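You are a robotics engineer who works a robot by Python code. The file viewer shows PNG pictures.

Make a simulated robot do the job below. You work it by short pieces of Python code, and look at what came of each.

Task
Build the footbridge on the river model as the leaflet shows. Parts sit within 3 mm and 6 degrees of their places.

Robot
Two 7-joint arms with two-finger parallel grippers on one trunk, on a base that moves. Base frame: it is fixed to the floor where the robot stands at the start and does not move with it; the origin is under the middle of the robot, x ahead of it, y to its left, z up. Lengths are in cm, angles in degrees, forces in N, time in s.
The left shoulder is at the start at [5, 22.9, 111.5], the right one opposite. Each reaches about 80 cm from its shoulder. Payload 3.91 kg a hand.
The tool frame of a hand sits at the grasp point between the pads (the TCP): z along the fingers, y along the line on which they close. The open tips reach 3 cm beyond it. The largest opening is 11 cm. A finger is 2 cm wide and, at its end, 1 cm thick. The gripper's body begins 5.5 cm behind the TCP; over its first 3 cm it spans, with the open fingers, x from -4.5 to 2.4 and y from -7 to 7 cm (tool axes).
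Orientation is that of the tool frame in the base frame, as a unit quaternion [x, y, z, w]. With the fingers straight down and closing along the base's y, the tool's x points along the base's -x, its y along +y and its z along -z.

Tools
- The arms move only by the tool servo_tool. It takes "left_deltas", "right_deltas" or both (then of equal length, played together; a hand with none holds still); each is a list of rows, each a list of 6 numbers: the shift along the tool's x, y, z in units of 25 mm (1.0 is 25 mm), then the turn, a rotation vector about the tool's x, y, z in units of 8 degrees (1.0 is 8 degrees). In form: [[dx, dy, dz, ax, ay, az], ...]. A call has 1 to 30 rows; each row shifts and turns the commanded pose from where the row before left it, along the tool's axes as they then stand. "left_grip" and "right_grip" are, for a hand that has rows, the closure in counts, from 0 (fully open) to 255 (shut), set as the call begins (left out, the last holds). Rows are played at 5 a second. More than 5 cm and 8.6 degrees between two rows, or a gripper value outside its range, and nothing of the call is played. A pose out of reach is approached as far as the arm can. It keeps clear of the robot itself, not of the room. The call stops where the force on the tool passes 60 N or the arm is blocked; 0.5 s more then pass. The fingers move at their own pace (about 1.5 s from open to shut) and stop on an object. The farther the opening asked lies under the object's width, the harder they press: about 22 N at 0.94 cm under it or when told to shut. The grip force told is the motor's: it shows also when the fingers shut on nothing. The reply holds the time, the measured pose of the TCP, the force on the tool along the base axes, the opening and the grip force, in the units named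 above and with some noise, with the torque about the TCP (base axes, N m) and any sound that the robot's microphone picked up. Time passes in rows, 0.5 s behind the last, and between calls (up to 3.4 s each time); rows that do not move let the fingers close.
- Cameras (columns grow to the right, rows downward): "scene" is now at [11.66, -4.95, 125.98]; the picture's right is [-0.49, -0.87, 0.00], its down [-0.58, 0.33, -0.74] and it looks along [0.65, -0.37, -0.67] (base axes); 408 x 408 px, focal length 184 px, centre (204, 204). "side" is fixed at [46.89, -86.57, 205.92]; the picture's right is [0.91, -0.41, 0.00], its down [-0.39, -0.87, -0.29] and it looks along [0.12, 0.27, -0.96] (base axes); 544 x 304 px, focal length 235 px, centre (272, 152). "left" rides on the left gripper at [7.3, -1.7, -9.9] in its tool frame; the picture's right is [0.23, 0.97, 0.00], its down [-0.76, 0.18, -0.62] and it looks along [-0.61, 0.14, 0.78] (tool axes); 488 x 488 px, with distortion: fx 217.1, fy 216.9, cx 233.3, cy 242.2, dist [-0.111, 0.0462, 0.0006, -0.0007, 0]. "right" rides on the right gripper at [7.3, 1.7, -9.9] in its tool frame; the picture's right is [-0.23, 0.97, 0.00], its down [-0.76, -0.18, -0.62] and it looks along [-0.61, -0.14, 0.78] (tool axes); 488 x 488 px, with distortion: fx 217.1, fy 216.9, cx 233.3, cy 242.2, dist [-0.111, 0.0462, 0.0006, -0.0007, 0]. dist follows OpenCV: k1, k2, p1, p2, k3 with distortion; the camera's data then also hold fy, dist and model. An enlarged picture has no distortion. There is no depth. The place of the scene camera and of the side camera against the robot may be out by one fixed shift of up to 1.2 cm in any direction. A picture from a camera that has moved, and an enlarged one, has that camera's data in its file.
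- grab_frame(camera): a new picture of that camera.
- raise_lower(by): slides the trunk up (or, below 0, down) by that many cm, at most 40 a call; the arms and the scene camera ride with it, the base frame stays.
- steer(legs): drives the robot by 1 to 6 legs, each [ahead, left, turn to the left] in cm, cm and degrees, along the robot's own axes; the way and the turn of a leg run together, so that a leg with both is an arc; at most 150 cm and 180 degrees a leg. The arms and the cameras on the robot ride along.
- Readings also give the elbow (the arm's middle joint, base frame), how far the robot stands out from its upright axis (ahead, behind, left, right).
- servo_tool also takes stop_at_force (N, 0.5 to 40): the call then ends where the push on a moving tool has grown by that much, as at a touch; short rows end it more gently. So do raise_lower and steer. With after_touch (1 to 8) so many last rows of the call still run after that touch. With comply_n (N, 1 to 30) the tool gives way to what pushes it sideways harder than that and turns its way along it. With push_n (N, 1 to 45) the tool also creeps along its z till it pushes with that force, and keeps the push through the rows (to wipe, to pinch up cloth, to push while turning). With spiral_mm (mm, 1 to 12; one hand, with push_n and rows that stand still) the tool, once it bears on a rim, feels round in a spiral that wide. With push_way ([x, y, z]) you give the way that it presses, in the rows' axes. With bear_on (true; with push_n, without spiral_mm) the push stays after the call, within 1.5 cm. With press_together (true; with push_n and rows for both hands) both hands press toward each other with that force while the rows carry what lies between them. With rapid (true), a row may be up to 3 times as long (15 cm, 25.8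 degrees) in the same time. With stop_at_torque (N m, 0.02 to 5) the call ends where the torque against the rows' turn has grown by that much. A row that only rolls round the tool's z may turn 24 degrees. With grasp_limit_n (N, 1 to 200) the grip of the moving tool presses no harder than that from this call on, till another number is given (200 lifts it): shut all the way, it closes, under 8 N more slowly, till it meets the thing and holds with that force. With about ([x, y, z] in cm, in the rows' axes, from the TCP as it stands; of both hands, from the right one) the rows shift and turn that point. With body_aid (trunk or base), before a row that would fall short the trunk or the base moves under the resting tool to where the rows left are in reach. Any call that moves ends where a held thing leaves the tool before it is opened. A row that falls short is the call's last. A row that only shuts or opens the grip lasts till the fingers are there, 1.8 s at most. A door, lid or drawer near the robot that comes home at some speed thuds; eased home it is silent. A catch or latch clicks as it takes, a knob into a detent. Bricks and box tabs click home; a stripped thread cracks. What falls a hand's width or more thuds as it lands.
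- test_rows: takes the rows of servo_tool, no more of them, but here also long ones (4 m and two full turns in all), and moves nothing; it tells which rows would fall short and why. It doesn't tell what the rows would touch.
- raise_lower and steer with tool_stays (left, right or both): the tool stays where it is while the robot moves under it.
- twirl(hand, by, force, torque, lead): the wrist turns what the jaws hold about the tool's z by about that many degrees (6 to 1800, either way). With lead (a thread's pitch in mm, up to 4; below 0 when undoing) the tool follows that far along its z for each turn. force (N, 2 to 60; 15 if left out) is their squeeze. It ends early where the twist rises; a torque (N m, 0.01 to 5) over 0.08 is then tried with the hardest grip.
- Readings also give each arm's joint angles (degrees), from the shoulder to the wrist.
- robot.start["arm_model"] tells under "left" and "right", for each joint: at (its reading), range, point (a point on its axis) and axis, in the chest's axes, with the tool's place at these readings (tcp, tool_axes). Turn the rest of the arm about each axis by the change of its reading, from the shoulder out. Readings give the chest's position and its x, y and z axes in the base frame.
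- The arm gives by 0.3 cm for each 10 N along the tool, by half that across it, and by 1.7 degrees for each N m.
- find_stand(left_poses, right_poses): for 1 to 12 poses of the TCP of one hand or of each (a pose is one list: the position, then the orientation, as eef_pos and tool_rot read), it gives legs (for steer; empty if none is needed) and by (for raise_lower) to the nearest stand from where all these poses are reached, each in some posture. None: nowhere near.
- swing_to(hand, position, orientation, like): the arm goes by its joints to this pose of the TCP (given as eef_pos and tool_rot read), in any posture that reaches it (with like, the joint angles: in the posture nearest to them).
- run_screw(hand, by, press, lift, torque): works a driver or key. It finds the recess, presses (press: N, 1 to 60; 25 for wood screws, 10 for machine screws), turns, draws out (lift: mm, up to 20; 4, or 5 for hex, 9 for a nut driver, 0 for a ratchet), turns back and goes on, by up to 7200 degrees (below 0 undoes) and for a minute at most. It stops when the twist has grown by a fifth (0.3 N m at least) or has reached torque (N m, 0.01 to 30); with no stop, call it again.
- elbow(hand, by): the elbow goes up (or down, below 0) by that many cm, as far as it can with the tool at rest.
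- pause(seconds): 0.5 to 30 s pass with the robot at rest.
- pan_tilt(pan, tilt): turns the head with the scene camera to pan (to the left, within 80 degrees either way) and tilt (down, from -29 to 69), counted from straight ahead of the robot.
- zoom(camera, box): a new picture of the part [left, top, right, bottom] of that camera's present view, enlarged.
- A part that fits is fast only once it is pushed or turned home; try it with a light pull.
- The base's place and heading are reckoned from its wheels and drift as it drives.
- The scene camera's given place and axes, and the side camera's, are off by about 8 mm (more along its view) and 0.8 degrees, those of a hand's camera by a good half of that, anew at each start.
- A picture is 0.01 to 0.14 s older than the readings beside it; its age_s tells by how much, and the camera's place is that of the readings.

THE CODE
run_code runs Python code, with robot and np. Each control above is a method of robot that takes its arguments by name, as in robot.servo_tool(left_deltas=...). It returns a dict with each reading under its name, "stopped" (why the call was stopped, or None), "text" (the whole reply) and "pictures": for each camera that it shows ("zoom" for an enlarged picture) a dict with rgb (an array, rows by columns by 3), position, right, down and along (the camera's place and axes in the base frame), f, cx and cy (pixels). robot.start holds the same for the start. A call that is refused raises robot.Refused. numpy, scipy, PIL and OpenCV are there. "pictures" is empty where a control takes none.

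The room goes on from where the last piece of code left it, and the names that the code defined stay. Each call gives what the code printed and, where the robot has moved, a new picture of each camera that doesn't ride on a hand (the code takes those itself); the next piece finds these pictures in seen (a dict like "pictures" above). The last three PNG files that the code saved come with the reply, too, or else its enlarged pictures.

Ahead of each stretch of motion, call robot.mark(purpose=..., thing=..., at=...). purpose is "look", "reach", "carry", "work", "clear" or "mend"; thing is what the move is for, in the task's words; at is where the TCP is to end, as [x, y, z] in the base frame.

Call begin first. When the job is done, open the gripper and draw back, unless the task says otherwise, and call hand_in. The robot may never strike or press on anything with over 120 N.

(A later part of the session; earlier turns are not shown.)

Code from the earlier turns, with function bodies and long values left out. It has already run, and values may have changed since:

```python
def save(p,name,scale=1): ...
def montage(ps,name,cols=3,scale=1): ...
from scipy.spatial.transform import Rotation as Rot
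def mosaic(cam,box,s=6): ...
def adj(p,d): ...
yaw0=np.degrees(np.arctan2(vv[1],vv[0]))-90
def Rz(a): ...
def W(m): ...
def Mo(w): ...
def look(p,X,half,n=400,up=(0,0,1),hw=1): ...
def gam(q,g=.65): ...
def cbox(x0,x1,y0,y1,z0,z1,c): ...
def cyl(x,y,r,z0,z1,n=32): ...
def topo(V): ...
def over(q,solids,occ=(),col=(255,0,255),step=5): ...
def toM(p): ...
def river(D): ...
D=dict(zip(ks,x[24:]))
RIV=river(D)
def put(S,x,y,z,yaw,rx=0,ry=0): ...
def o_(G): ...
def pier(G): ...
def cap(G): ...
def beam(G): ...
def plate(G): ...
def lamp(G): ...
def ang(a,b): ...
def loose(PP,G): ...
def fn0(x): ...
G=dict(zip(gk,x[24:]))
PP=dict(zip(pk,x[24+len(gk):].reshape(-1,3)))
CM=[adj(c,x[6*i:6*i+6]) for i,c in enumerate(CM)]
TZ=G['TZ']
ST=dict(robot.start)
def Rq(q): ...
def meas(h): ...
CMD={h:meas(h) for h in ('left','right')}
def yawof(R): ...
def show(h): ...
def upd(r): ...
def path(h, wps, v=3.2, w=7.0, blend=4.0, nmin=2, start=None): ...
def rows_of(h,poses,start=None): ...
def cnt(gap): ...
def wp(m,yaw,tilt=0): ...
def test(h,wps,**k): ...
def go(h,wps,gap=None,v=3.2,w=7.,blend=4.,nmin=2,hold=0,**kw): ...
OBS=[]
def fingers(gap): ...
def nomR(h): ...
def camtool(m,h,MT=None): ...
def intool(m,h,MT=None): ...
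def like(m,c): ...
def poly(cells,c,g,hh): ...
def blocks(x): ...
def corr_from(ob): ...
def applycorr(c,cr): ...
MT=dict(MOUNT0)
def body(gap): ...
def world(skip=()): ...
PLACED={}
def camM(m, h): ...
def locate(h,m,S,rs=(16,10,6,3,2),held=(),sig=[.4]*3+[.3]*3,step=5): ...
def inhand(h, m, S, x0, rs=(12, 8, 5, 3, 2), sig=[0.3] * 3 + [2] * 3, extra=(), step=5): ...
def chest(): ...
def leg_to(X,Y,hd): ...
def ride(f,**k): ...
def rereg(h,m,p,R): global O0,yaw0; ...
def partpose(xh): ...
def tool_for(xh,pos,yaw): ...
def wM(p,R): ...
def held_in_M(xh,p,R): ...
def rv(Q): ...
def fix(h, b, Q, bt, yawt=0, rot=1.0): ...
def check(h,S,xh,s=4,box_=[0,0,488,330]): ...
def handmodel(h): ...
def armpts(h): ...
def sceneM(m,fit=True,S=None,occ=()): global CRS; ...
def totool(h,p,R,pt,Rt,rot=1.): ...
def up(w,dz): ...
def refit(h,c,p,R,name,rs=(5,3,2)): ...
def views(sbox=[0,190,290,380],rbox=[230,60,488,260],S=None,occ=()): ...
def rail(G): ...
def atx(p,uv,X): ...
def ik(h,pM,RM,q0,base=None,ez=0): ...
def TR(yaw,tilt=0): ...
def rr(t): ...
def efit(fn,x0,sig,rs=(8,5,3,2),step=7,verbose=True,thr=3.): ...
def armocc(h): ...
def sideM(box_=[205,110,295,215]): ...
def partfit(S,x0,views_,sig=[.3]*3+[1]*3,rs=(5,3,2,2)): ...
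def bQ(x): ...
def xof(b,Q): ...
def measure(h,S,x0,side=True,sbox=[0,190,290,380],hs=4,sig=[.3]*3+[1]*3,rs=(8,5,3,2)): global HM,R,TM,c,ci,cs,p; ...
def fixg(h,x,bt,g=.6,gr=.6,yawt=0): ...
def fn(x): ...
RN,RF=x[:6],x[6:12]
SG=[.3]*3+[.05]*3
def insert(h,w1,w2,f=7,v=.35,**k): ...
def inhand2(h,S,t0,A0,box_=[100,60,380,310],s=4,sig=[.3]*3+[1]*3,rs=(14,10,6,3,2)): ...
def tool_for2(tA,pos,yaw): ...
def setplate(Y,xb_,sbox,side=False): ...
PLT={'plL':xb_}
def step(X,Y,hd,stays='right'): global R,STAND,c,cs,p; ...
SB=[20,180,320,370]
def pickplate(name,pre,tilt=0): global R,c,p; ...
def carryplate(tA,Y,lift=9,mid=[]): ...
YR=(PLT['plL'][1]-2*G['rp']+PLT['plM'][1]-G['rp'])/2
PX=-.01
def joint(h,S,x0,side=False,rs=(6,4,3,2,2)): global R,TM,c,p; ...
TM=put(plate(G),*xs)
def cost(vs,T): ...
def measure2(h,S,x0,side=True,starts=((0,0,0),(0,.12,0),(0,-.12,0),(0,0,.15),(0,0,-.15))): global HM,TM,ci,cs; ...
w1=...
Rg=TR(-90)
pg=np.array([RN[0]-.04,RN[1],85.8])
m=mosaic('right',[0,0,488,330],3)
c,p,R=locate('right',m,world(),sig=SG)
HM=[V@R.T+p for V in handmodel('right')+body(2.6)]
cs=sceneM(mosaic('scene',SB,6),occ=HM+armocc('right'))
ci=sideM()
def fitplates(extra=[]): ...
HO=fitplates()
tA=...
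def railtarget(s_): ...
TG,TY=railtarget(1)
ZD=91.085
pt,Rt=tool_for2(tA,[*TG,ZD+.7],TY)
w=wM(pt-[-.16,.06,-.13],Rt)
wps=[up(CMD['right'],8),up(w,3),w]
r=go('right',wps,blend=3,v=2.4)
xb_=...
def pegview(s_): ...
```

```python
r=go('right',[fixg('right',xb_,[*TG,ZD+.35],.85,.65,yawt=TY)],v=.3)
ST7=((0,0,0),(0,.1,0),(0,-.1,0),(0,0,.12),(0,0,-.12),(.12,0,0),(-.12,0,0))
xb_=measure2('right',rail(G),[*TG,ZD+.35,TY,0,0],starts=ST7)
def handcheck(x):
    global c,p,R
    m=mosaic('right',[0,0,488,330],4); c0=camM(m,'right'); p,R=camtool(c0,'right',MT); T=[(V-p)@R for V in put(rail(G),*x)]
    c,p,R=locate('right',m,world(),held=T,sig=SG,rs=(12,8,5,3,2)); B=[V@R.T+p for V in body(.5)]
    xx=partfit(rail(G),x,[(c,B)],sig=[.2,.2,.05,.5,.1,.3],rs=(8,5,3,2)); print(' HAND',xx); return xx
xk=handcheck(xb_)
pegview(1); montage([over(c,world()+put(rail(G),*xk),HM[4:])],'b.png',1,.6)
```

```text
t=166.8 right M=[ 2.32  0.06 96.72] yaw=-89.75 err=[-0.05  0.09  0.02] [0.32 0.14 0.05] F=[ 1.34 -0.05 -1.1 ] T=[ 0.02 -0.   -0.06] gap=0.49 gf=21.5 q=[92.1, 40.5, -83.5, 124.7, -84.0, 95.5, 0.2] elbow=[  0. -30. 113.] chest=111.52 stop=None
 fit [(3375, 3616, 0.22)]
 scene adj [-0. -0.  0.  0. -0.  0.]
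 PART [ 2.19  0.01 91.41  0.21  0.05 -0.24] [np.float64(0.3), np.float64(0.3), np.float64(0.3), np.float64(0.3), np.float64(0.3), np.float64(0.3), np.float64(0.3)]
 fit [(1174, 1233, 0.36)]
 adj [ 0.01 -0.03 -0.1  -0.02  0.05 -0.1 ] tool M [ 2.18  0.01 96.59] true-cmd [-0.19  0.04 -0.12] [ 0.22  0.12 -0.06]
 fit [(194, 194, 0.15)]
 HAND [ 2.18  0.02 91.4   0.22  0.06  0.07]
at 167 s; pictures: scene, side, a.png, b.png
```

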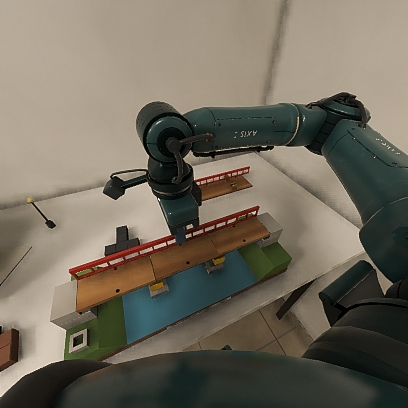

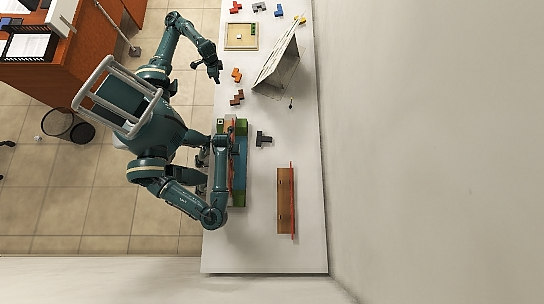

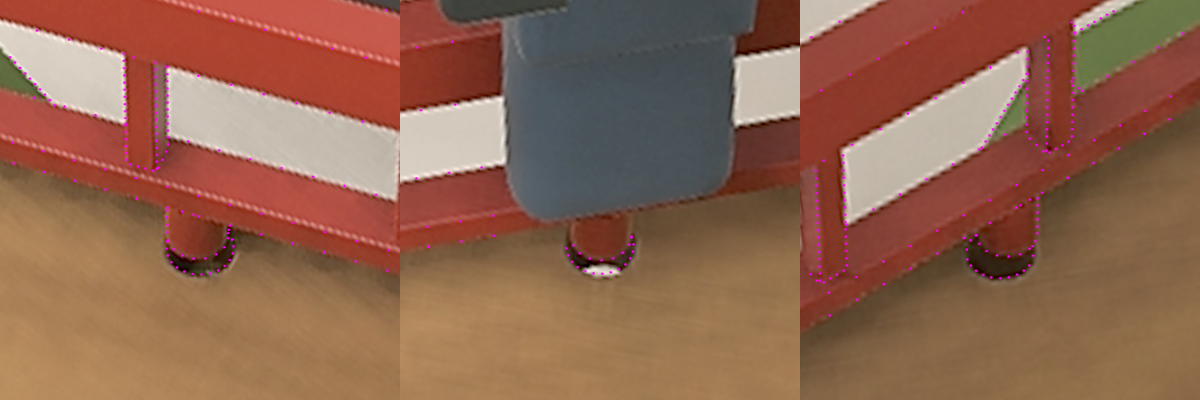

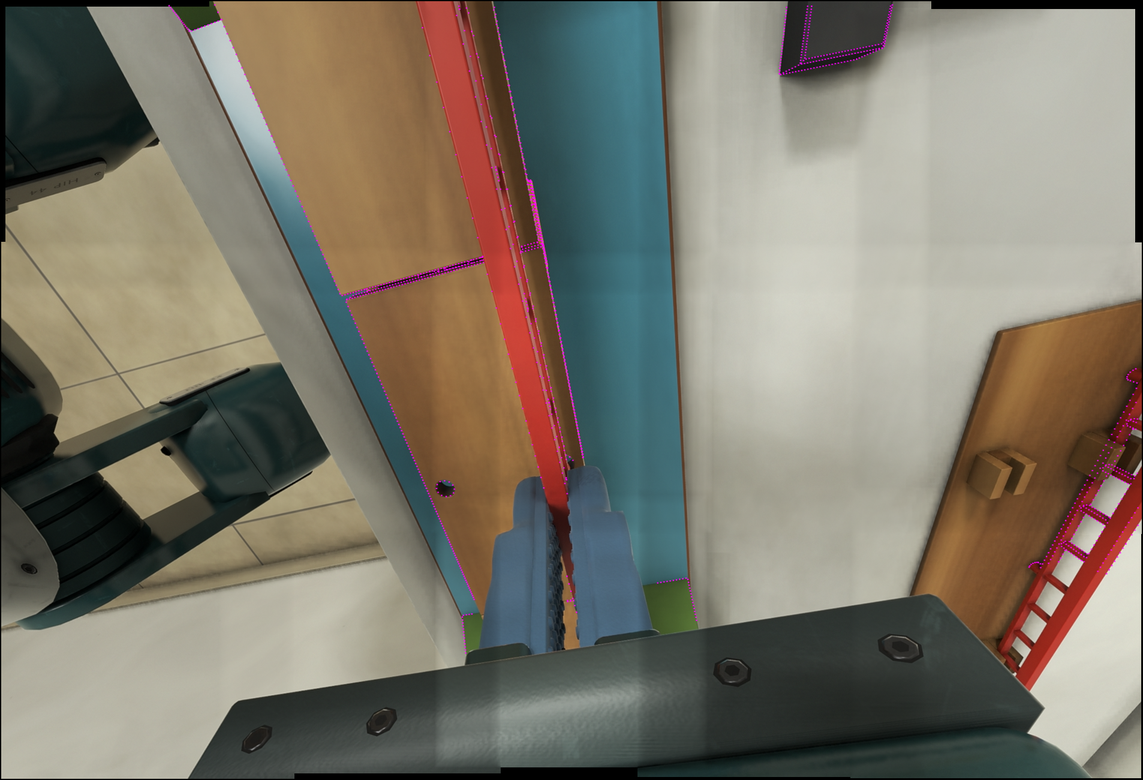

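```python
xb_[5]=0
r=go('right',[fixg('right',xb_,[*TG,ZD+.22],.8,.3,yawt=TY)],v=.2)
xb_=measure2('right',rail(G),[*TG,ZD+.22,TY,0,0],starts=ST7)
def pegerr(x,s_): return put([np.array([[0,k*G['rp'],0] for k in (1,0,-1)])],*x)[0]-HO[s_]
e=pegerr(xb_,1); print(e)
if np.linalg.norm(e[:,:2],axis=1).max()<.09:
    xb_[5]=0
    w1=fixg('right',xb_,[*TG,xb_[2]-.04],.5,.4,yawt=TY); r=insert('right',w1,up(w1,ZD-G['rb0']-.15-(xb_[2]-.04)),f=6,v=.22)
    xb_=measure2('right',rail(G),[*TG,Mo(meas('right')[0])[2]-5.31,TY,0,0],starts=ST7); print(pegerr(xb_,1))
pegview(1)
```

```text
t=167.5 right M=[ 2.47 -0.07 96.78] yaw=-89.75 err=[ 0.03 -0.05  0.18] [0.08 0.17 0.07] F=[-0.47 -0.65 -0.7 ] T=[0.02 0.01 0.03] gap=0.49 gf=21.9 q=[92.1, 40.5, -83.5, 124.4, -84.1, 95.5, -0.1] elbow=[  1. -30. 113.] chest=111.52 stop=None
 fit [(3393, 3628, 0.22)]
 scene adj [-0. -0. -0.  0. -0. -0.]
 PART [ 2.35 -0.   91.39  0.23  0.03 -0.22] [np.float64(0.29), np.float64(0.29), np.float64(0.29), np.float64(0.29), np.float64(0.29), np.float64(0.67), np.float64(0.72)]
[[ 0.06 -0.02  0.31]
 [ 0.05 -0.    0.31]
 [ 0.1  -0.05  0.3 ]]
at 168 s; pictures: scene, side, a.png
```

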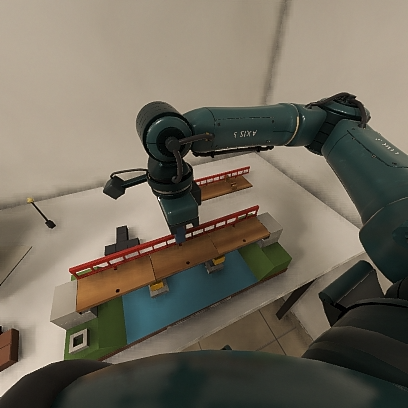

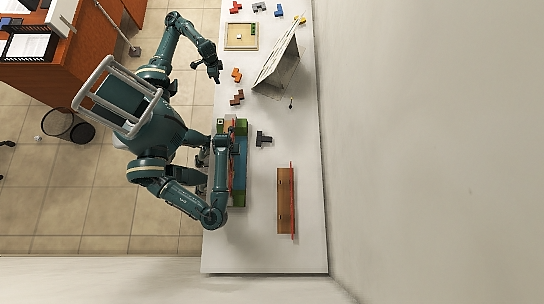

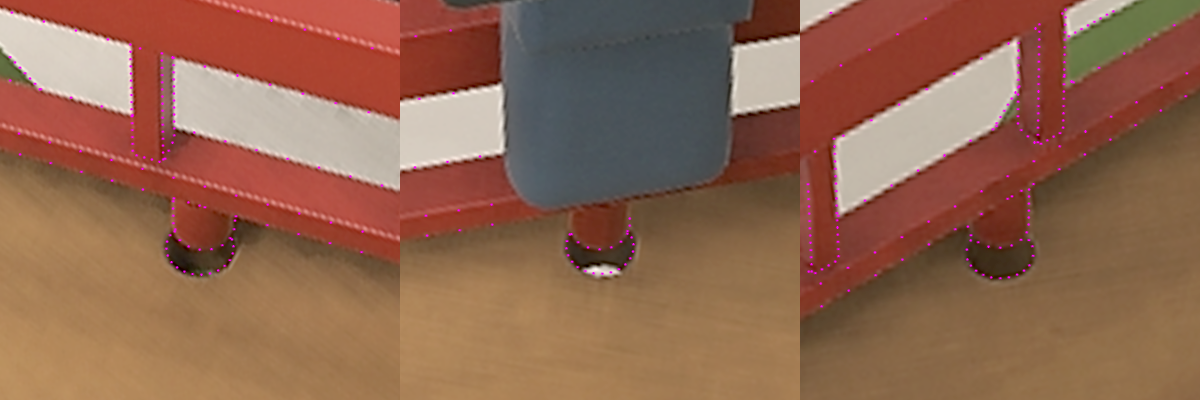

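```python
xb_[5]=0
w1=fixg('right',xb_,[*TG,xb_[2]],.5,.4,yawt=TY); r=insert('right',w1,up(w1,-1.12),f=6,v=.22)
xb_=measure2('right',rail(G),[*TG,Mo(meas('right')[0])[2]-5.35,TY,0,0],starts=ST7); print(pegerr(xb_,1))
pegview(1)
```

```text
t=169.5 right M=[ 2.32 -0.   95.65] yaw=-89.75 err=[-0.09  0.    0.17] [0.03 0.07 0.11] F=[0.28 0.35 2.5 ] T=[-0.04 -0.02  0.01] gap=0.49 gf=22.2 q=[90.9, 40.5, -84.4, 124.7, -85.8, 94.7, 0.1] elbow=[  1. -30. 112.] chest=111.53 stop=None
 fit [(3506, 3755, 0.26)]
 scene adj [-0.   -0.03  0.    0.03 -0.    0.01]
 PART [ 2.31  0.05 90.38  0.21  0.04 -0.33] [np.float64(0.29), np.float64(0.29), np.float64(0.29), np.float64(0.29), np.float64(0.29), np.float64(0.29), np.float64(0.29)]
[[ 0.02  0.03 -0.7 ]
 [ 0.01  0.05 -0.71]
 [ 0.05 -0.   -0.72]]
at 170 s; pictures: scene, side, a.png
```

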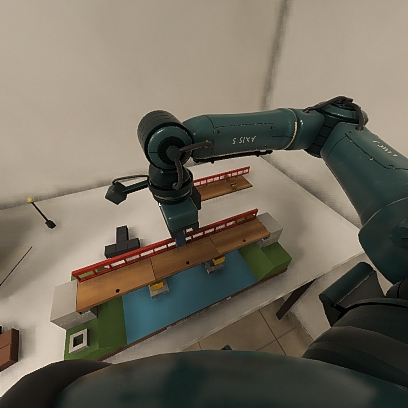

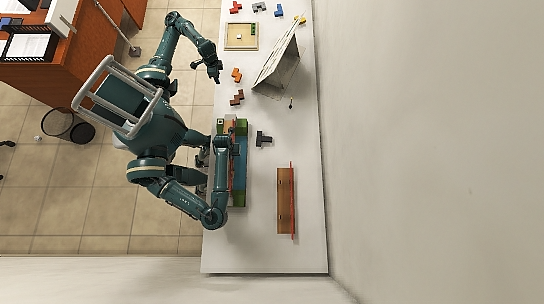

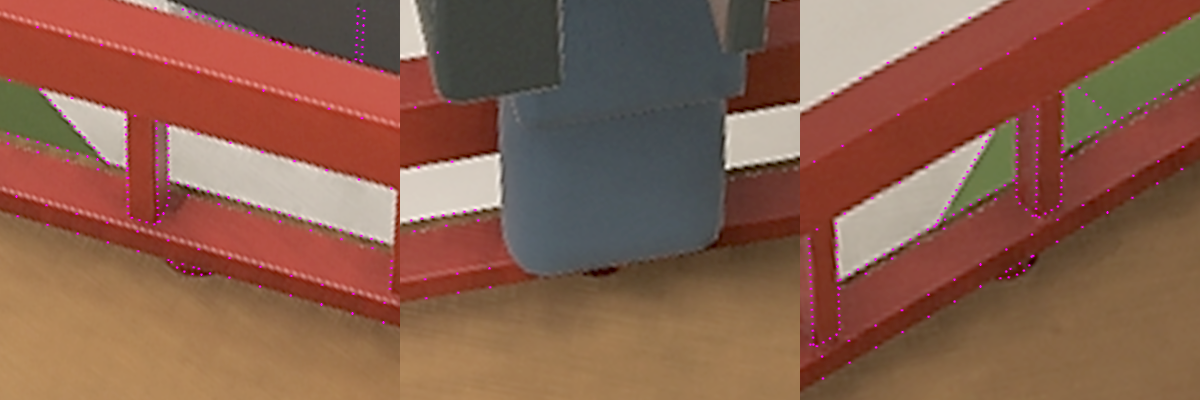

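```python
RL={'railF':xb_}; PLACED['railF']=put(rail(G),*xb_)
robot.mark(purpose='clear',thing='first railing',at=list(W([2.3,0,99.5])))
r=go('right',[],gap=2.6,hold=1)
Rg=TR(-90); pg=np.array([RF[0]-.03,RF[1],85.8]); w=wM(pg+[.15,-.05,.15],TR(-90.2))
robot.mark(purpose='reach',thing='second railing',at=list(w[0]))
wps=[up(CMD['right'],5.5),up(w,6),up(w,2.5)]
assert 'every row' in test('right',wps+[w],blend=2.5)
r=go('right',wps,blend=2.5,v=2.8)
m=mosaic('right',[0,0,488,330],3); c,p,R=locate('right',m,world(),sig=[.15]*3+[.03]*3,rs=(12,8,5,3,2)); print(p-pg,rv(R@Rg.T))
HM=[V@R.T+p for V in handmodel('right')+body(2.6)]
cs=sceneM(mosaic('scene',SB,6),occ=HM+armocc('right')); ci=sideM()
RL['railF']=partfit(rail(G),RL['railF'],[(cs,PLACED['plL']+PLACED['plM']+PLACED['plR']),(ci,armocc('right'))]); print(RL); PLACED['railF']=put(rail(G),*RL['railF'])
HO=fitplates()
montage([over(c,world(),HM[4:])],'a.png',1,.55)
```

```text
t=170.3 right M=[ 2.48  0.08 95.4 ] yaw=-89.75 err=[ 0.07  0.09 -0.08] [-0.17  0.19  0.11] F=[0.02 0.45 0.3 ] T=[0.   0.   0.02] gap=2.61 gf=0.1 q=[90.8, 40.2, -84.7, 124.5, -85.9, 94.9, 0.2] elbow=[  1. -30. 112.] chest=111.52 stop=None
18 rows: every row is in reach
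t=174.4 right M=[ 32.63 -20.01  88.37] yaw=-90.16 err=[ 0.1   0.1  -0.08] [0.09 0.35 0.04] F=[ 0.31 -0.19  0.1 ] T=[-0.01 -0.05  0.01] gap=2.61 gf=0.1 q=[84.5, 29.9, -85.5, 36.8, -94.1, 87.5, -77.1] elbow=[  3. -25. 109.] chest=111.55 stop=None
 fit [(424, 424, 0.28)]
 adj [ 0.04 -0.08 -0.02 -0.   -0.02 -0.01] tool M [ 32.47 -20.13  88.24] true-cmd [-0.06 -0.01 -0.21] [ 0.06  0.37 -0.08]
[ 0.09 -0.06  2.44] [ 0.05  0.37 -0.28]
 fit [(4936, 5203, 0.2)]
 scene adj [ 0.    0.    0.   -0.01 -0.   -0.  ]
 fit [(1199, 1206, 0.19), (619, 619, 0.44)]
{'railF': array([ 2.3 ,  0.05, 90.39,  0.25,  0.09, -0.4 ])}
 fit [(534, 534, 0.07), (187, 187, 0.17)]
 fit [(452, 452, 0.05), (205, 205, 0.14)]
 fit [(412, 412, 0.05), (143, 143, 0.11)]
{'plL': array([-0.07 , 13.404, 89.55 ,  0.013,  0.001, -0.   ]), 'plM': array([-0.013,  0.028, 89.55 ,  0.066, -0.002,  0.002]), 'plR': array([ -0.006, -13.327,  89.55 ,   0.219,  -0.   ,   0.001])} {1: array([[  2.237,  13.405,  91.085],
       [  2.294,   0.031,  91.086],
       [  2.301, -13.318,  91.085]]), -1: array([[ -2.377,  13.404,  91.085],
       [ -2.321,   0.026,  91.086],
       [ -2.313, -13.336,  91.085]])}
at 174 s; pictures: scene, side, a.png
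```

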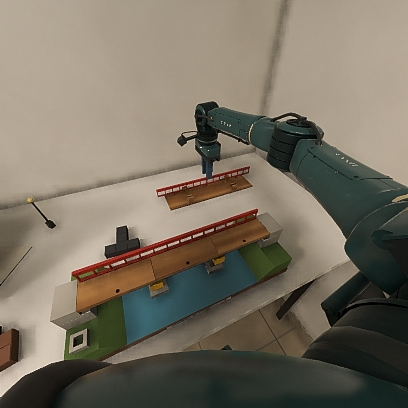

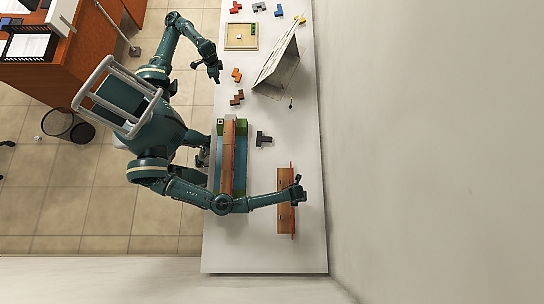

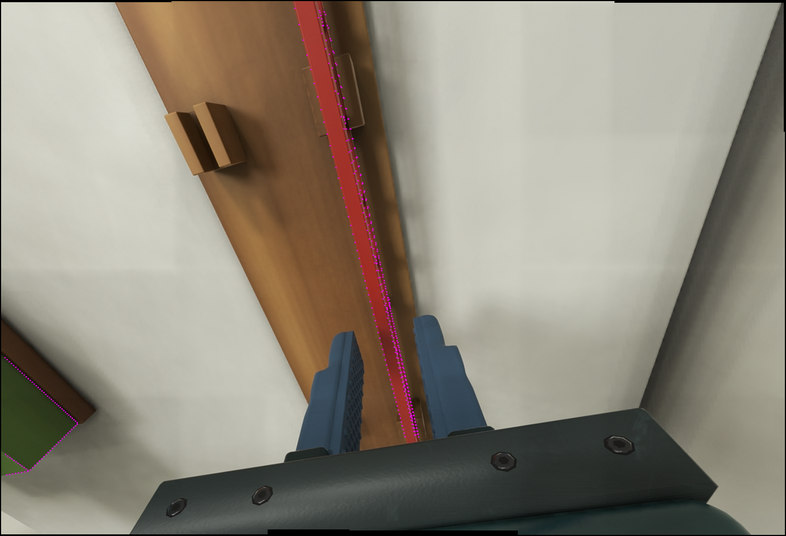

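```python
r=go('right',[totool('right',p,R,pg,Rg,rot=.5)],v=1.2)
r=go('right',[],gap=0,hold=1,grasp_limit_n=25)
assert .35<ST['right_finger_gap']<.7
tA=inhand2('right',rail(G),Rg.T@(np.array([pg[0],RF[1],RF[2]])-pg),Rg.T,box_=[150,0,330,300],s=5,sig=[.2]*3+[.4]*3,rs=(8,5,3,2))
del PLACED['railF0']
TG,TY=railtarget(-1); print(TG,TY)
pt,Rt=tool_for2(tA,[*TG,ZD+.6],TY+.1); w=wM(pt-[-.1,.07,-.1],Rt)
wps=[up(CMD['right'],8),wM([8,-3,102.5],Rt),wM([pt[0],pt[1],102.5],Rt),w]
assert 'every row' in test('right',wps+[up(w,-1.5)],blend=2.2,v=2.5)
robot.mark(purpose='carry',thing='second railing',at=list(w[0]-[0,0,1.3]))
r=go('right',wps,blend=2.2,v=2.5)
ST9=ST7+((0,.2,0),(0,-.2,0),(.15,.12,0),(-.15,.12,0),(.15,-.12,0),(-.15,-.12,0))
xb_=measure2('right',rail(G),[*TG,ZD+.6,TY,0,0],starts=ST9); print(pegerr(xb_,-1))
xk=handcheck(xb_)
pegview(-1)
```

```text
t=175.8 right M=[ 32.37 -19.98  85.95] yaw=-90.16 err=[-0.07  0.07 -0.05] [ 0.12  0.54 -0.11] F=[0.19 0.31 0.2 ] T=[ 0.01  0.   -0.01] gap=2.61 gf=0.0 q=[82.1, 29.4, -85.7, 35.9, -94.2, 85.0, -77.4] elbow=[  3. -25. 108.] chest=111.55 stop=None
t=176.5 right M=[ 32.35 -19.97  85.94] yaw=-90.23 err=[-0.09  0.08 -0.06] [-0.03  0.09 -0.17] F=[ 0.45  0.21 -0.1 ] T=[-0.   -0.02 -0.02] gap=0.52 gf=22.7 q=[82.1, 30.0, -85.8, 37.3, -94.5, 84.6, -76.6] elbow=[  3. -25. 108.] chest=111.55 stop=None
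 fit [(196, 196, 0.21)]
 in-hand shift [-0.01  0.03 -0.13 -0.23  0.1  -0.23]
[-2.33  0.03] 0.13622657512401098
26 rows: every row is in reach
t=182.0 right M=[-2.23  0.12 96.95] yaw=-90.17 err=[0.01 0.14 0.05] [-0.03 -0.01 -0.17] F=[-0.65  0.69 -0.8 ] T=[0.   0.01 0.02] gap=0.52 gf=22.0 q=[94.2, 40.1, -84.0, 133.0, -81.5, 94.2, 9.4] elbow=[  1. -30. 113.] chest=111.47 stop=None
 fit [(3772, 4050, 0.23)]
 scene adj [-0.  0. -0. -0.  0. -0.]
 PART [-2.35  0.14 91.66 -0.33 -0.01 -0.38] [np.float64(0.39), np.float64(0.39), np.float64(0.39), np.float64(0.39), np.float64(0.39), np.float64(0.39), np.float64(0.39), np.float64(0.47), np.float64(0.49), np.float64(0.49), np.float64(0.5), np.float64(0.5), np.float64(0.81)]
[[ 0.11  0.1   0.57]
 [-0.03  0.11  0.57]
 [-0.11  0.11  0.57]]
 fit [(701, 742, 0.4)]
 adj [ 0.03  0.05 -0.05 -0.01  0.02  0.07] tool M [-2.35  0.11 96.8 ] true-cmd [-0.11  0.13 -0.1 ] [-0.03 -0.03 -0.29]
 fit [(189, 194, 0.25)]
 HAND [-2.34  0.13 91.64 -0.21 -0.01  0.02]
at 182 s; pictures: scene, side, a.png
```

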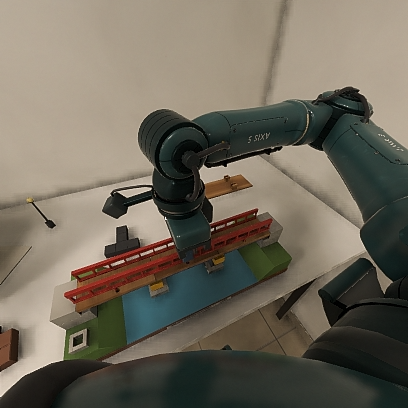

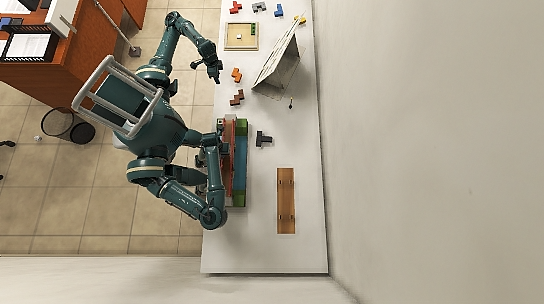

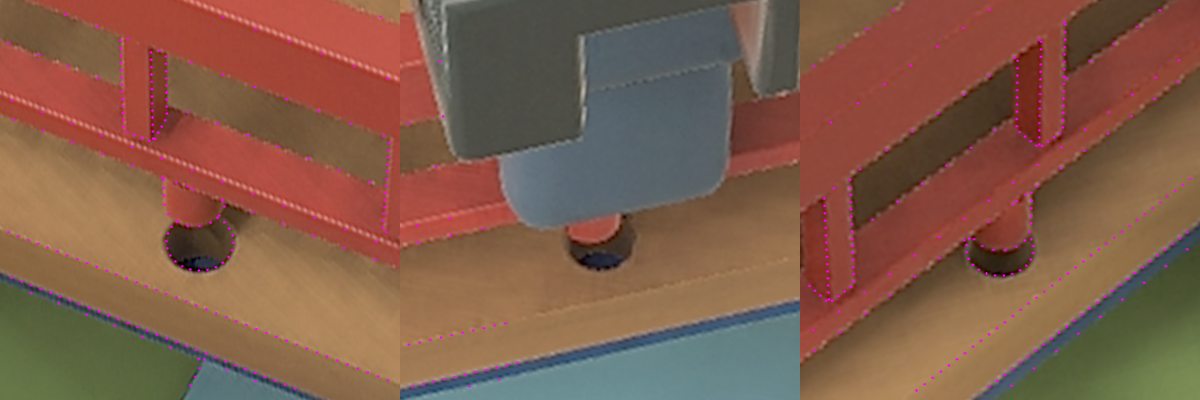

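```python
xb_[5]=0
r=go('right',[fixg('right',xb_,[*TG,ZD+.3],.7,.62,yawt=TY)],v=.25)
xb_=measure2('right',rail(G),[*TG,ZD+.3,TY,0,0],starts=ST7); e=pegerr(xb_,-1); print(e)
if np.linalg.norm(e[:,:2],axis=1).max()<.125:
    xb_[5]=0
    w1=fixg('right',xb_,[*TG,xb_[2]],.5,.5,yawt=TY); r=insert('right',w1,up(w1,90.24-xb_[2]),f=6,v=.22)
    xb_=measure2('right',rail(G),[*TG,Mo(meas('right')[0])[2]-5.28,TY,0,0],starts=ST7); print(pegerr(xb_,-1))
pegview(-1)
```

```text
t=182.9 right M=[-2.17  0.07 96.73] yaw=-89.75 err=[0.06 0.17 0.1 ] [ 0.06 -0.07 -0.05] F=[-0.02 -0.67 -0.1 ] T=[-0.03 -0.01  0.  ] gap=0.52 gf=21.9 q=[93.9, 40.5, -84.2, 133.1, -81.9, 94.1, 8.6] elbow=[  1. -30. 113.] chest=111.47 stop=None
 fit [(3780, 4036, 0.24)]
 scene adj [ 0.01  0.01  0.01 -0.   -0.    0.  ]
 PART [-2.29  0.01 91.43  0.19  0.01 -0.32] [np.float64(0.39), np.float64(0.39), np.float64(0.39), np.float64(0.39), np.float64(0.39), np.float64(0.39), np.float64(0.64)]
[[ 0.04 -0.02  0.34]
 [ 0.03 -0.01  0.34]
 [ 0.06 -0.02  0.34]]
  extra: {'stopped in row 9 (right hand)': "the force on the tool changed by as much as was asked; the commanded pose now lies on the row's line, as far along as the tool got"}
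t=185.6 right M=[-2.15 -0.07 95.71] yaw=-89.75 err=[0.1  0.01 0.27] [ 0.06 -0.07 -0.02] F=[0.5  0.34 0.3 ] T=[0.   0.02 0.02] gap=0.52 gf=22.0 q=[92.7, 40.4, -85.2, 133.4, -83.8, 93.4, 8.9] elbow=[  0. -30. 113.] chest=111.46 stop=stopped in row 9 (right hand): the force on the tool changed by as much as was asked; the commanded pose now lies on the row's line, as far along as the tool got
 fit [(3621, 3874, 0.23)]
 scene adj [-0.03 -0.   -0.01  0.   -0.02 -0.  ]
 PART [-2.36  0.06 90.4   0.16 -0.07 -0.29] [np.float64(0.35), np.float64(0.36), np.float64(0.36), np.float64(0.36), np.float64(0.36), np.float64(0.36), np.float64(0.36)]
[[-0.02  0.03 -0.7 ]
 [-0.04  0.03 -0.68]
 [-0.01  0.03 -0.66]]
at 186 s; pictures: scene, side, a.png
```

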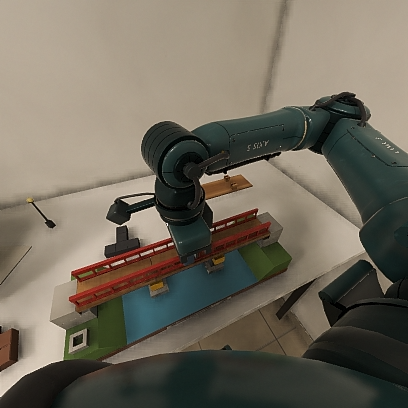

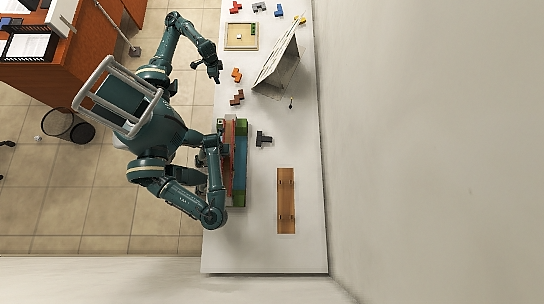

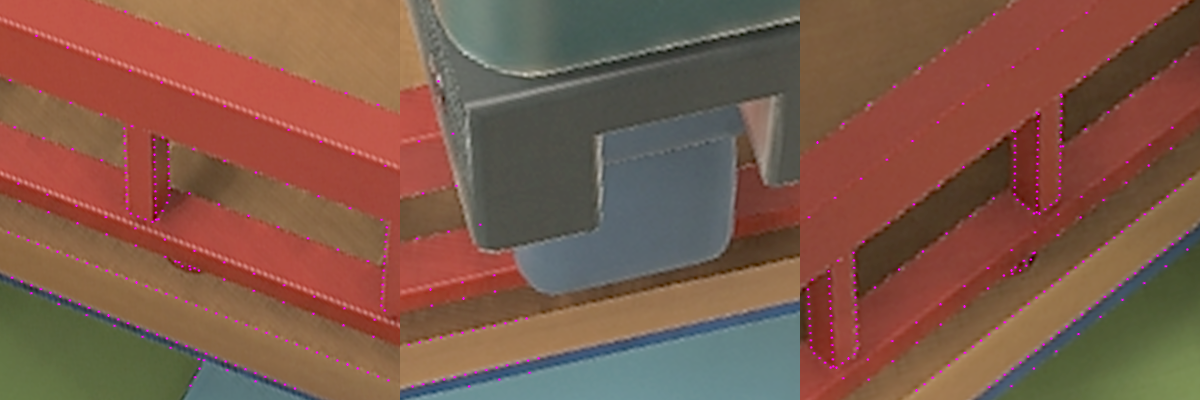

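```python
RL['railN']=xb_; PLACED['railN']=put(rail(G),*xb_)
robot.mark(purpose='clear',thing='second railing',at=list(W([2,-14,107])))
r=go('right',[],gap=2.4,hold=1)
wps=[up(CMD['right'],6),wp([2,-14,107],-90)]
assert 'every row' in test('right',wps,blend=2.5)
r=go('right',wps,blend=2.5,v=2.8)
PHI=35.; TILT=-32.
def lampgrasp(pos,phi): Rg=TR(phi,TILT); return np.array(pos)+[0,0,7.0]-1.2*Rg[:,2],Rg
pg,Rg=lampgrasp([*PP['lamp'][:2],TZ],PHI); print(pg,Rg[:,2],Mo(meas('left')[0]),yawof(meas('left')[1]))
e0,e1,e2=np.array([9.78,45.6,79.83]),np.array([23.36,39.44,106.24]),np.array([27.83,84.72,79.83])
LEAF=np.array([e0+u*(e1-e0)+v*(e2-e0) for u in np.linspace(0,1,31) for v in np.linspace(0,1,40)])
BRI=np.array([[X,Y,94.3] for X in(-2.6,2.6) for Y in np.linspace(-19.7,19.7,60)]+[[X,Y,Z_] for X in np.linspace(-3,3,13) for Y in np.linspace(20.1,23.9,8) for Z_ in (87,89,90,91)])
def clear(h,ps,gap):
    q=np.array(ST[h+'_joint angles']); EQ=[topo(V)[2] for V in handmodel(h)+body(gap)]
    for pw,Rw in ps:
        pM,RM=Mo(pw),Rz(yaw0).T@Rw; q,e,P_=ik(h,pM,RM,q); o=[]
        for X in (LEAF,BRI):
            L=(X-pM)@RM; o.append(min((L@eq[:,:3].T+eq[:,3]).max(1).min() for eq in EQ))
            o.append(min(np.linalg.norm(X-(P_[3]+f*(P_[5]-P_[3])),axis=1).min() for f in np.linspace(0,1,10))-4.5)
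        print(pM.round(0),q.round(0),round(e,1),np.round(o,1))
CMD['left']=meas('left')
wpsL=[wp([6,27.5,102],18,-12),wM(pg-10*Rg[:,2]-[3,2.5,0],Rg),wM(pg-4.2*Rg[:,2]-[.1,.15,0],Rg)]
clear('left',path('left',wpsL+[wM(pg,Rg)],v=2.8,blend=3)[::2]+[wM(pg,Rg)],3.4)
test('left',wpsL+[wM(pg,Rg)],v=2.8,blend=3)
```

```text
t=186.1 right M=[-2.15 -0.07 95.7 ] yaw=-89.75 err=[ 0.1   0.01 -0.01] [ 0.06 -0.07 -0.02] F=[ 0.08 -0.41 -0.5 ] T=[-0.04 -0.02 -0.02] gap=2.41 gf=0.1 q=[92.7, 40.4, -85.2, 133.4, -83.8, 93.4, 8.9] elbow=[  1. -30. 113.] chest=111.47 stop=None
9 rows: every row is in reach
t=188.6 right M=[  2.05 -13.79 107.05] yaw=-90.32 err=[0.05 0.21 0.05] [ 0.12  0.19 -0.32] F=[-0.17  0.36 -0.6 ] T=[ 0.02 -0.    0.02] gap=2.41 gf=0.1 q=[102.1, 65.3, -72.4, 125.2, -68.1, 109.8, -19.3] elbow=[ -9. -40. 115.] chest=111.47 stop=None
[32.69 33.03 87.84] [ 0.43  0.3  -0.85] [ -5.65  40.07 102.17] 5.5858183349011625
[ -5.  40. 102.] [ 135.   73. -117.  133.  109.  -94.   57.] 0.0 [15.9 28.  12.4 29. ]
[ -2.  36. 102.] [ 119.   65. -101.  130.  105.  -93.   68.] 0.0 [14.1 26.2  9.  26.7]
[  2.  32. 102.] [111.  55. -94. 126. 100. -93.  78.] 0.0 [12.2 24.9  6.9 24.7]
[  5.  29. 102.] [107.  46. -91. 120.  94. -93.  85.] 0.0 [10.6 23.9  5.5 22.9]
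[ 10.  27. 101.] [103.  39. -91. 113.  86. -93.  88.] 0.0 [ 8.4 21.3  9.  21. ]
[15. 27. 99.] [101.  34. -93. 104.  78. -91.  89.] 0.0 [ 7.1 18.2  6.8 19.5]
[20. 27. 98.] [ 98.  29. -94.  94.  70. -89.  90.] 0.0 [ 5.7 15.4  8.  18.5]
[25. 28. 96.] [ 95.  23. -96.  82.  64. -86.  89.] 0.0 [ 4.8 12.9 10.2 17.8]
[29. 30. 93.] [ 92.  21. -98.  71.  62. -79.  84.] 0.0 [ 4.1  9.3 12.1 17.6]
[32. 32. 90.] [  89.   18. -100.   60.   63.  -72.   79.] 0.0 [ 4.1  6.3 13.3 17.1]
[33. 33. 88.] [  87.   16. -101.   56.   63.  -69.   77.] 0.0 [ 4.9  5.6 13.4 16.4]
[33. 33. 88.] [  87.   16. -101.   56.   63.  -69.   77.] 0.0 [ 4.9  5.6 13.4 16.4]
21 rows: every row is in reach
at 189 s; pictures: scene, side
```

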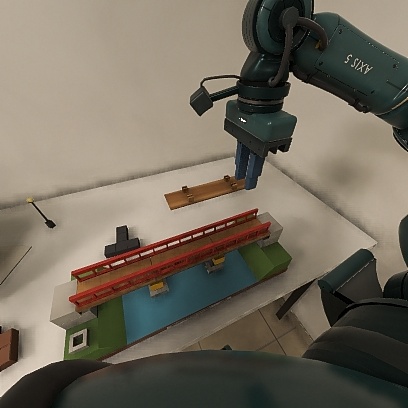

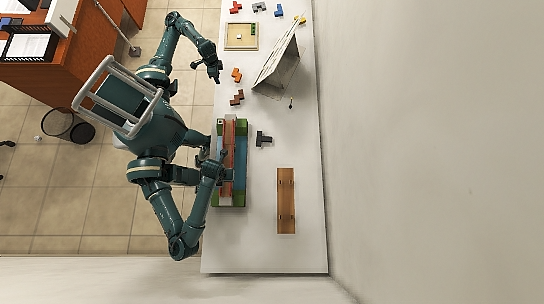

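```python
robot.mark(purpose='reach',thing='lamp',at=list(W(pg)))
r=go('left',wpsL,v=2.8,blend=3,gap=3.4)
m=mosaic('left',[0,0,488,330],4); c,p,R=locate('left',m,world(),sig=[.3,.3,.15,.03,.03,.03],rs=(25,18,12,8,5,3,2),step=4); print(R.T@(pg-p),rv(R@Rg.T))
HM=[V@R.T+p for V in handmodel('left')+body(3.4)]
cs=sceneM(mosaic('scene',[0,170,300,370],6),occ=HM); ci=sideM([255,70,345,120])
F=[V@R.T+p for V in fingers(3.6)]
montage([over(gam(look(cc,[33,33,86],7,500)),world()+F,step=6) for cc in (c,cs,ci)],'a.png',3)
```

```text
t=192.9 left M=[30.82 31.82 91.46] yaw=35.11 err=[0.05 0.22 0.06] [-0.02  0.2   0.11] F=[-0.5  -0.34 -0.5 ] T=[ 0.04 -0.01 -0.03] gap=3.45 gf=0.1 q=[87.9, 19.6, -94.1, 64.2, 59.0, -77.3, 78.9] elbow=[ -2.  43. 111.] chest=111.47 stop=None
 fit [(312, 320, 0.89)]
 adj [-0.12 -0.06  0.11 -0.02 -0.01  0.01] tool M [30.62 31.67 91.5 ] true-cmd [-0.15  0.07  0.09] [-0.04  0.22  0.12]
[-0.18 -0.09  4.41] [-0.04  0.22  0.12]
 fit [(5624, 5889, 0.23)]
 scene adj [ 0.01  0.02 -0.   -0.03  0.02 -0.01]
at 193 s; pictures: scene, side, a.png
```

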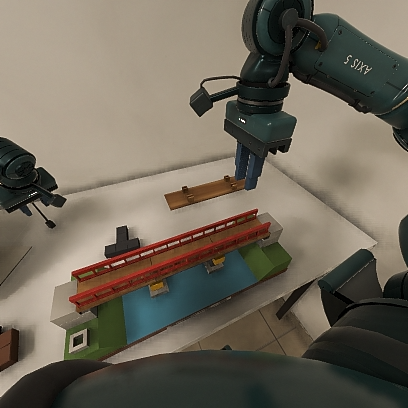

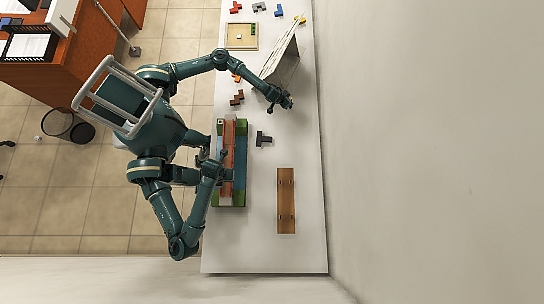

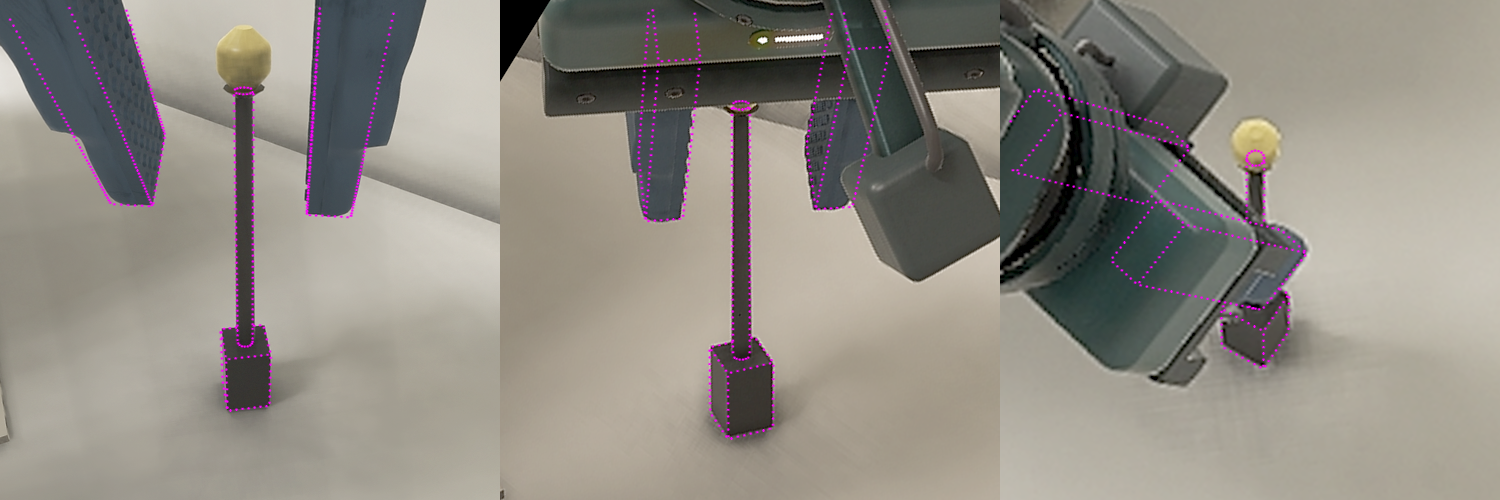

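```python
m=mosaic('left',[190,90,290,260],6); ch=gam(like(m,c),.5); B=[V@R.T+p for V in body(3.4)]
def fn(x):
    G_=dict(G,lf=x[6],lfh=x[7]); S=put(lamp(G_),x[0],x[1],TZ,x[2]); return [(adj(ch,np.r_[x[3:6],0,0,0]),S,B),(gcs,S,HM),(g0,S,[]),(g1,S,[])]+[(cc,S,oc) for cc,oc in EX]
gcs,g0,g1=gam(cs,.5),gam(CM[0],.5),gam(CM[1],.5); EX=[]
for o in OBS:
    if o['h']=='left' and np.linalg.norm(o['cam']['position'][:2]-[26,20])<4:
        pp,RR=camtool(o['cam'],'left',MT); EX.append((gam(o['cam'],.5),[V@RR.T+pp for V in body(4.6)]))
xl=efit(fn,np.r_[PP['lamp'],0,0,0,G['lf'],G['lfh']],[.2,.2,5,.2,.2,.2,.05,.1],rs=(8,5,3,2),step=3); print(xl)
PP['lamp']=xl[:3]; p=p+xl[3:6]; G.update(lf=xl[6],lfh=xl[7])
pg,Rg=lampgrasp([*xl[:2],TZ],PHI)
w=totool('left',p,R,pg,Rg,rot=.3)
r=go('left',[w],v=1.3)
t0_,A0_=Rg.T@(np.array([*xl[:2],TZ])-pg),Rg.T@Rz(xl[2])
def lampinhand(t0,A0,sig=[.2]*3+[.5]*3):
    m=mosaic('left',[180,100,290,300],5); cc=gam(intool(m,'left',MT),.5); B=body(ST['left_finger_gap'])
    def tf(x): return t0+x[:3],Rot.from_rotvec(np.radians(x[3:])).as_matrix()@A0
    def fn(x): t,A=tf(x); return [(cc,[V@A.T+t for V in lamp(G)],B)]
    xx=efit(fn,np.zeros(6),sig,rs=(16,10,6,3,2),step=3); print(' shift',xx); save(over(cc,fn(xx)[0][1],B),'a.png'); return tf(xx),xx
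tA,xx=lampinhand(t0_,A0_)
if abs(xx[1])<.2:
    r=go('left',[],gap=0,hold=1,grasp_limit_n=20)
    tA,xx=lampinhand(*tA,sig=[.2]*3+[2]*3)
```

```text
fit [(496, 553, 0.28), (195, 195, 0.45), (110, 119, 0.29), (60, 60, 0.24), (170, 170, 0.77)]
[33.2  33.39 47.85 -0.06 -0.03  0.05  0.71  2.34]
t=194.5 left M=[32.91 33.05 87.72] yaw=35.08 err=[0.02 0.06 0.02] [-0.13  0.22  0.12] F=[-0.48  0.33  0.9 ] T=[-0.03  0.02  0.01] gap=3.45 gf=0.0 q=[83.9, 16.3, -94.1, 54.2, 57.7, -71.4, 74.8] elbow=[ -2.  41. 108.] chest=111.47 stop=None
 fit [(513, 566, 0.57)]
 shift [ 0.03  0.01 -0.18  0.69  0.85  0.41]
t=195.4 left M=[32.9  33.06 87.71] yaw=35.08 err=[0.02 0.07 0.01] [-0.13  0.22  0.12] F=[ 0.51  0.56 -0.8 ] T=[0.   0.02 0.01] gap=0.46 gf=22.1 q=[83.9, 16.3, -94.1, 54.2, 57.7, -71.4, 74.8] elbow=[ -2.  41. 108.] chest=111.47 stop=None
 fit [(313, 385, 0.3)]
 shift [-0.01 -0.02  0.05  0.34  0.28 -0.44]
at 195 s; pictures: scene, side, a.png
```

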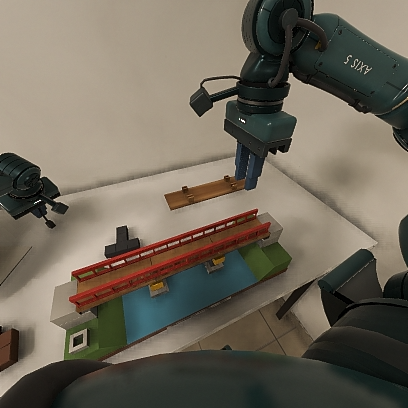

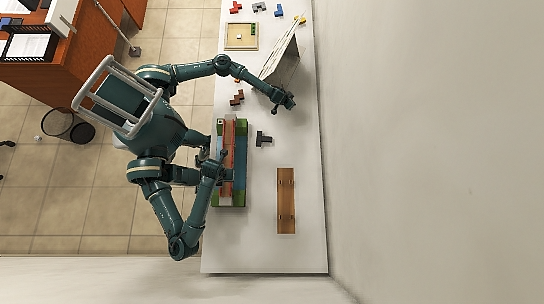

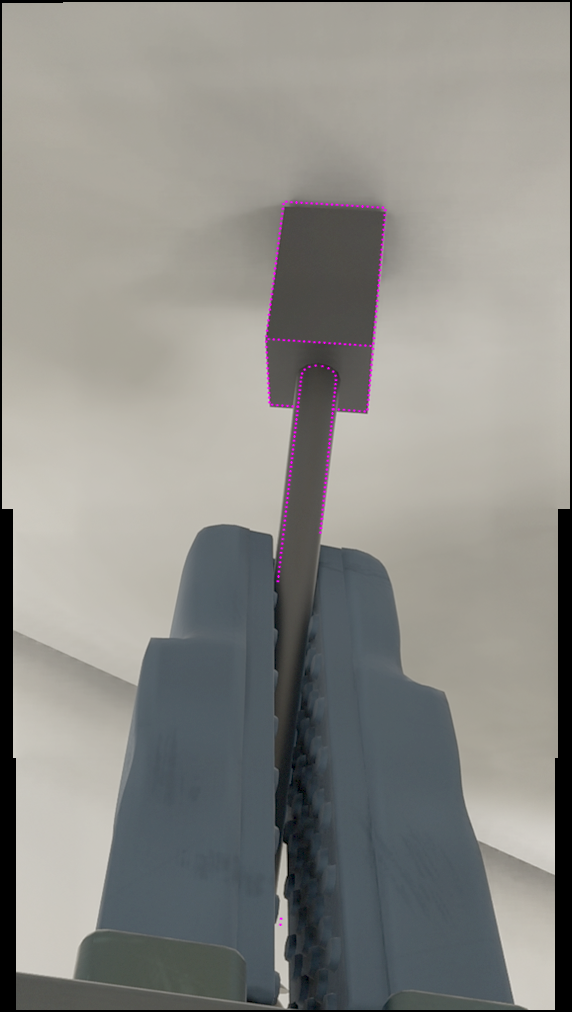

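```python
G.update(lr=.3,lr2=.21,lc=.1)
def lamp(G):
    g=o_(G); f=cbox(-g.lf,g.lf,-g.lf,g.lf,-g.lfh,0,g.lc)*[1,1,-1]; return [f,np.r_[cyl(0,0,g.lr,g.lfh,g.lp,16)[:16],cyl(0,0,g.lr2,g.lfh,g.lp,16)[16:]]]
m=mosaic('left',[180,100,290,300],5); cc_=gam(intool(m,'left',MT),.5); lk=['lf','lfh','lr','lr2','lc']
def fn(x):
    G_=dict(G,**dict(zip(lk,x[10:]))); L=lamp(G_); S=put(L,x[0],x[1],TZ,x[2]); A=A0_@Rz(x[9])
    return [(adj(ch,np.r_[x[3:6],0,0,0]),S,B),(gcs,S,HM),(g0,S,[]),(g1,S,[]),(cc_,[V@A.T+t0_+x[6:9] for V in L],body(.46))]+[(cc,S,oc) for cc,oc in EX]
x2=efit(fn,np.r_[xl[:6],0,0,-.1,0,[G[k] for k in lk]],[.2,.2,3,.2,.2,.2,.2,.2,.2,2,.05,.1,.05,.05,.03],rs=(8,5,3,2),step=3); print(x2)
G.update(zip(lk,x2[10:])); tA=(t0_+x2[6:9],A0_@Rz(x2[9])@Rz(90))
del PP['lamp']
LX,LY=D['lx'],D['ly']
pt,Rt=tool_for2(tA,[LX,LY,D['lz']+.7],0); print(pt,Rt[:,2]); w=wM(pt-[-.1,.1,0.05],Rt)
wpsL=[wM(pg+[-2,-2,5],Rg),wp([19,24,98],10,TILT),wp([5,27,102.5],-55,TILT),up(w,6.3),w]
clear('left',path('left',wpsL,v=2.8,blend=2.5,w=7.5)[::2]+[up(w,-2)],1.8)
test('left',wpsL+[up(w,-2)],v=2.8,blend=2.5,w=7.5); print(len(path('left',wpsL,v=2.8,blend=2.5,w=7.5)))
```

```text
fit [(538, 552, 0.11), (203, 203, 0.26), (115, 124, 0.15), (59, 59, 0.25), (410, 424, 0.35), (165, 165, 0.25)]
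[33.18 33.37 47.87  0.01  0.03  0.01  0.03  0.02 -0.14  0.23  0.71  2.4   0.3   0.21  0.09]
[-5.9  21.79 95.58] [-0.12 -0.52 -0.85]
[33. 33. 88.] [  88.   16. -101.   56.   63.  -69.   77.] 0.0 [ 5.   5.8 13.4 16.5]
[31. 31. 92.] [ 92.  19. -99.  66.  63. -76.  80.] 0.0 [ 3.9  7.8 13.5 17.9]
[26. 29. 95.] [ 94.  25. -97.  82.  63. -79.  81.] 0.0 [ 4.5 11.2 11.6 17.4]
[22. 26. 97.] [ 96.  29. -95.  96.  63. -80.  80.] 0.0 [ 5.8 15.1  8.5 16.6]
[18. 24. 98.] [ 98.  34. -94. 107.  66. -79.  75.] 0.0 [ 7.4 18.2  5.4 16.7]
[15. 25. 99.] [100.  42. -94. 115.  70. -73.  61.] 0.0 [ 8.3 19.7  6.1 17.9]
[ 12.  26. 100.] [103.  50. -94. 121.  78. -66.  45.] 0.0 [10.  20.8  6.8 19.9]
[  8.  26. 101.] [106.  57. -96. 125.  89. -62.  25.] 0.0 [10.3 21.8  5.3 22.2]
[  5.  27. 102.] [111.  62. -99. 127. 101. -60.   4.] 0.0 [10.8 22.9  5.9 24.1]
[  2.  25. 102.] [111.  63. -99. 129. 110. -60. -11.] 0.0 [12.4 23.8  5.7 24. ]
[ -2.  24. 102.] [110.  62. -97. 131. 117. -62. -25.] 0.0 [14.3 24.6  5.5 23.2]
[ -5.  22. 102.] [108.  59. -95. 133. 122. -65. -36.] 0.0 [16.1 25.5  4.2 22.1]
[-6. 22. 98.] [101.  59. -97. 134. 116. -62. -39.] 0.0 [15.4 24.3  1.4 18.3]
[-6. 22. 96.] [ 98.  59. -98. 135. 112. -60. -39.] 0.0 [14.9 23.5  0.9 16.5]
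[-6. 22. 94.] [ 95.  59. -99. 135. 108. -59. -40.] 0.0 [14.5 22.7  0.6 14.9]
28 rows: every row is in reach
27
at 195 s; pictures: scene, side, 1716_zoom.png, 1717_zoom.png, 1718_zoom.png
```

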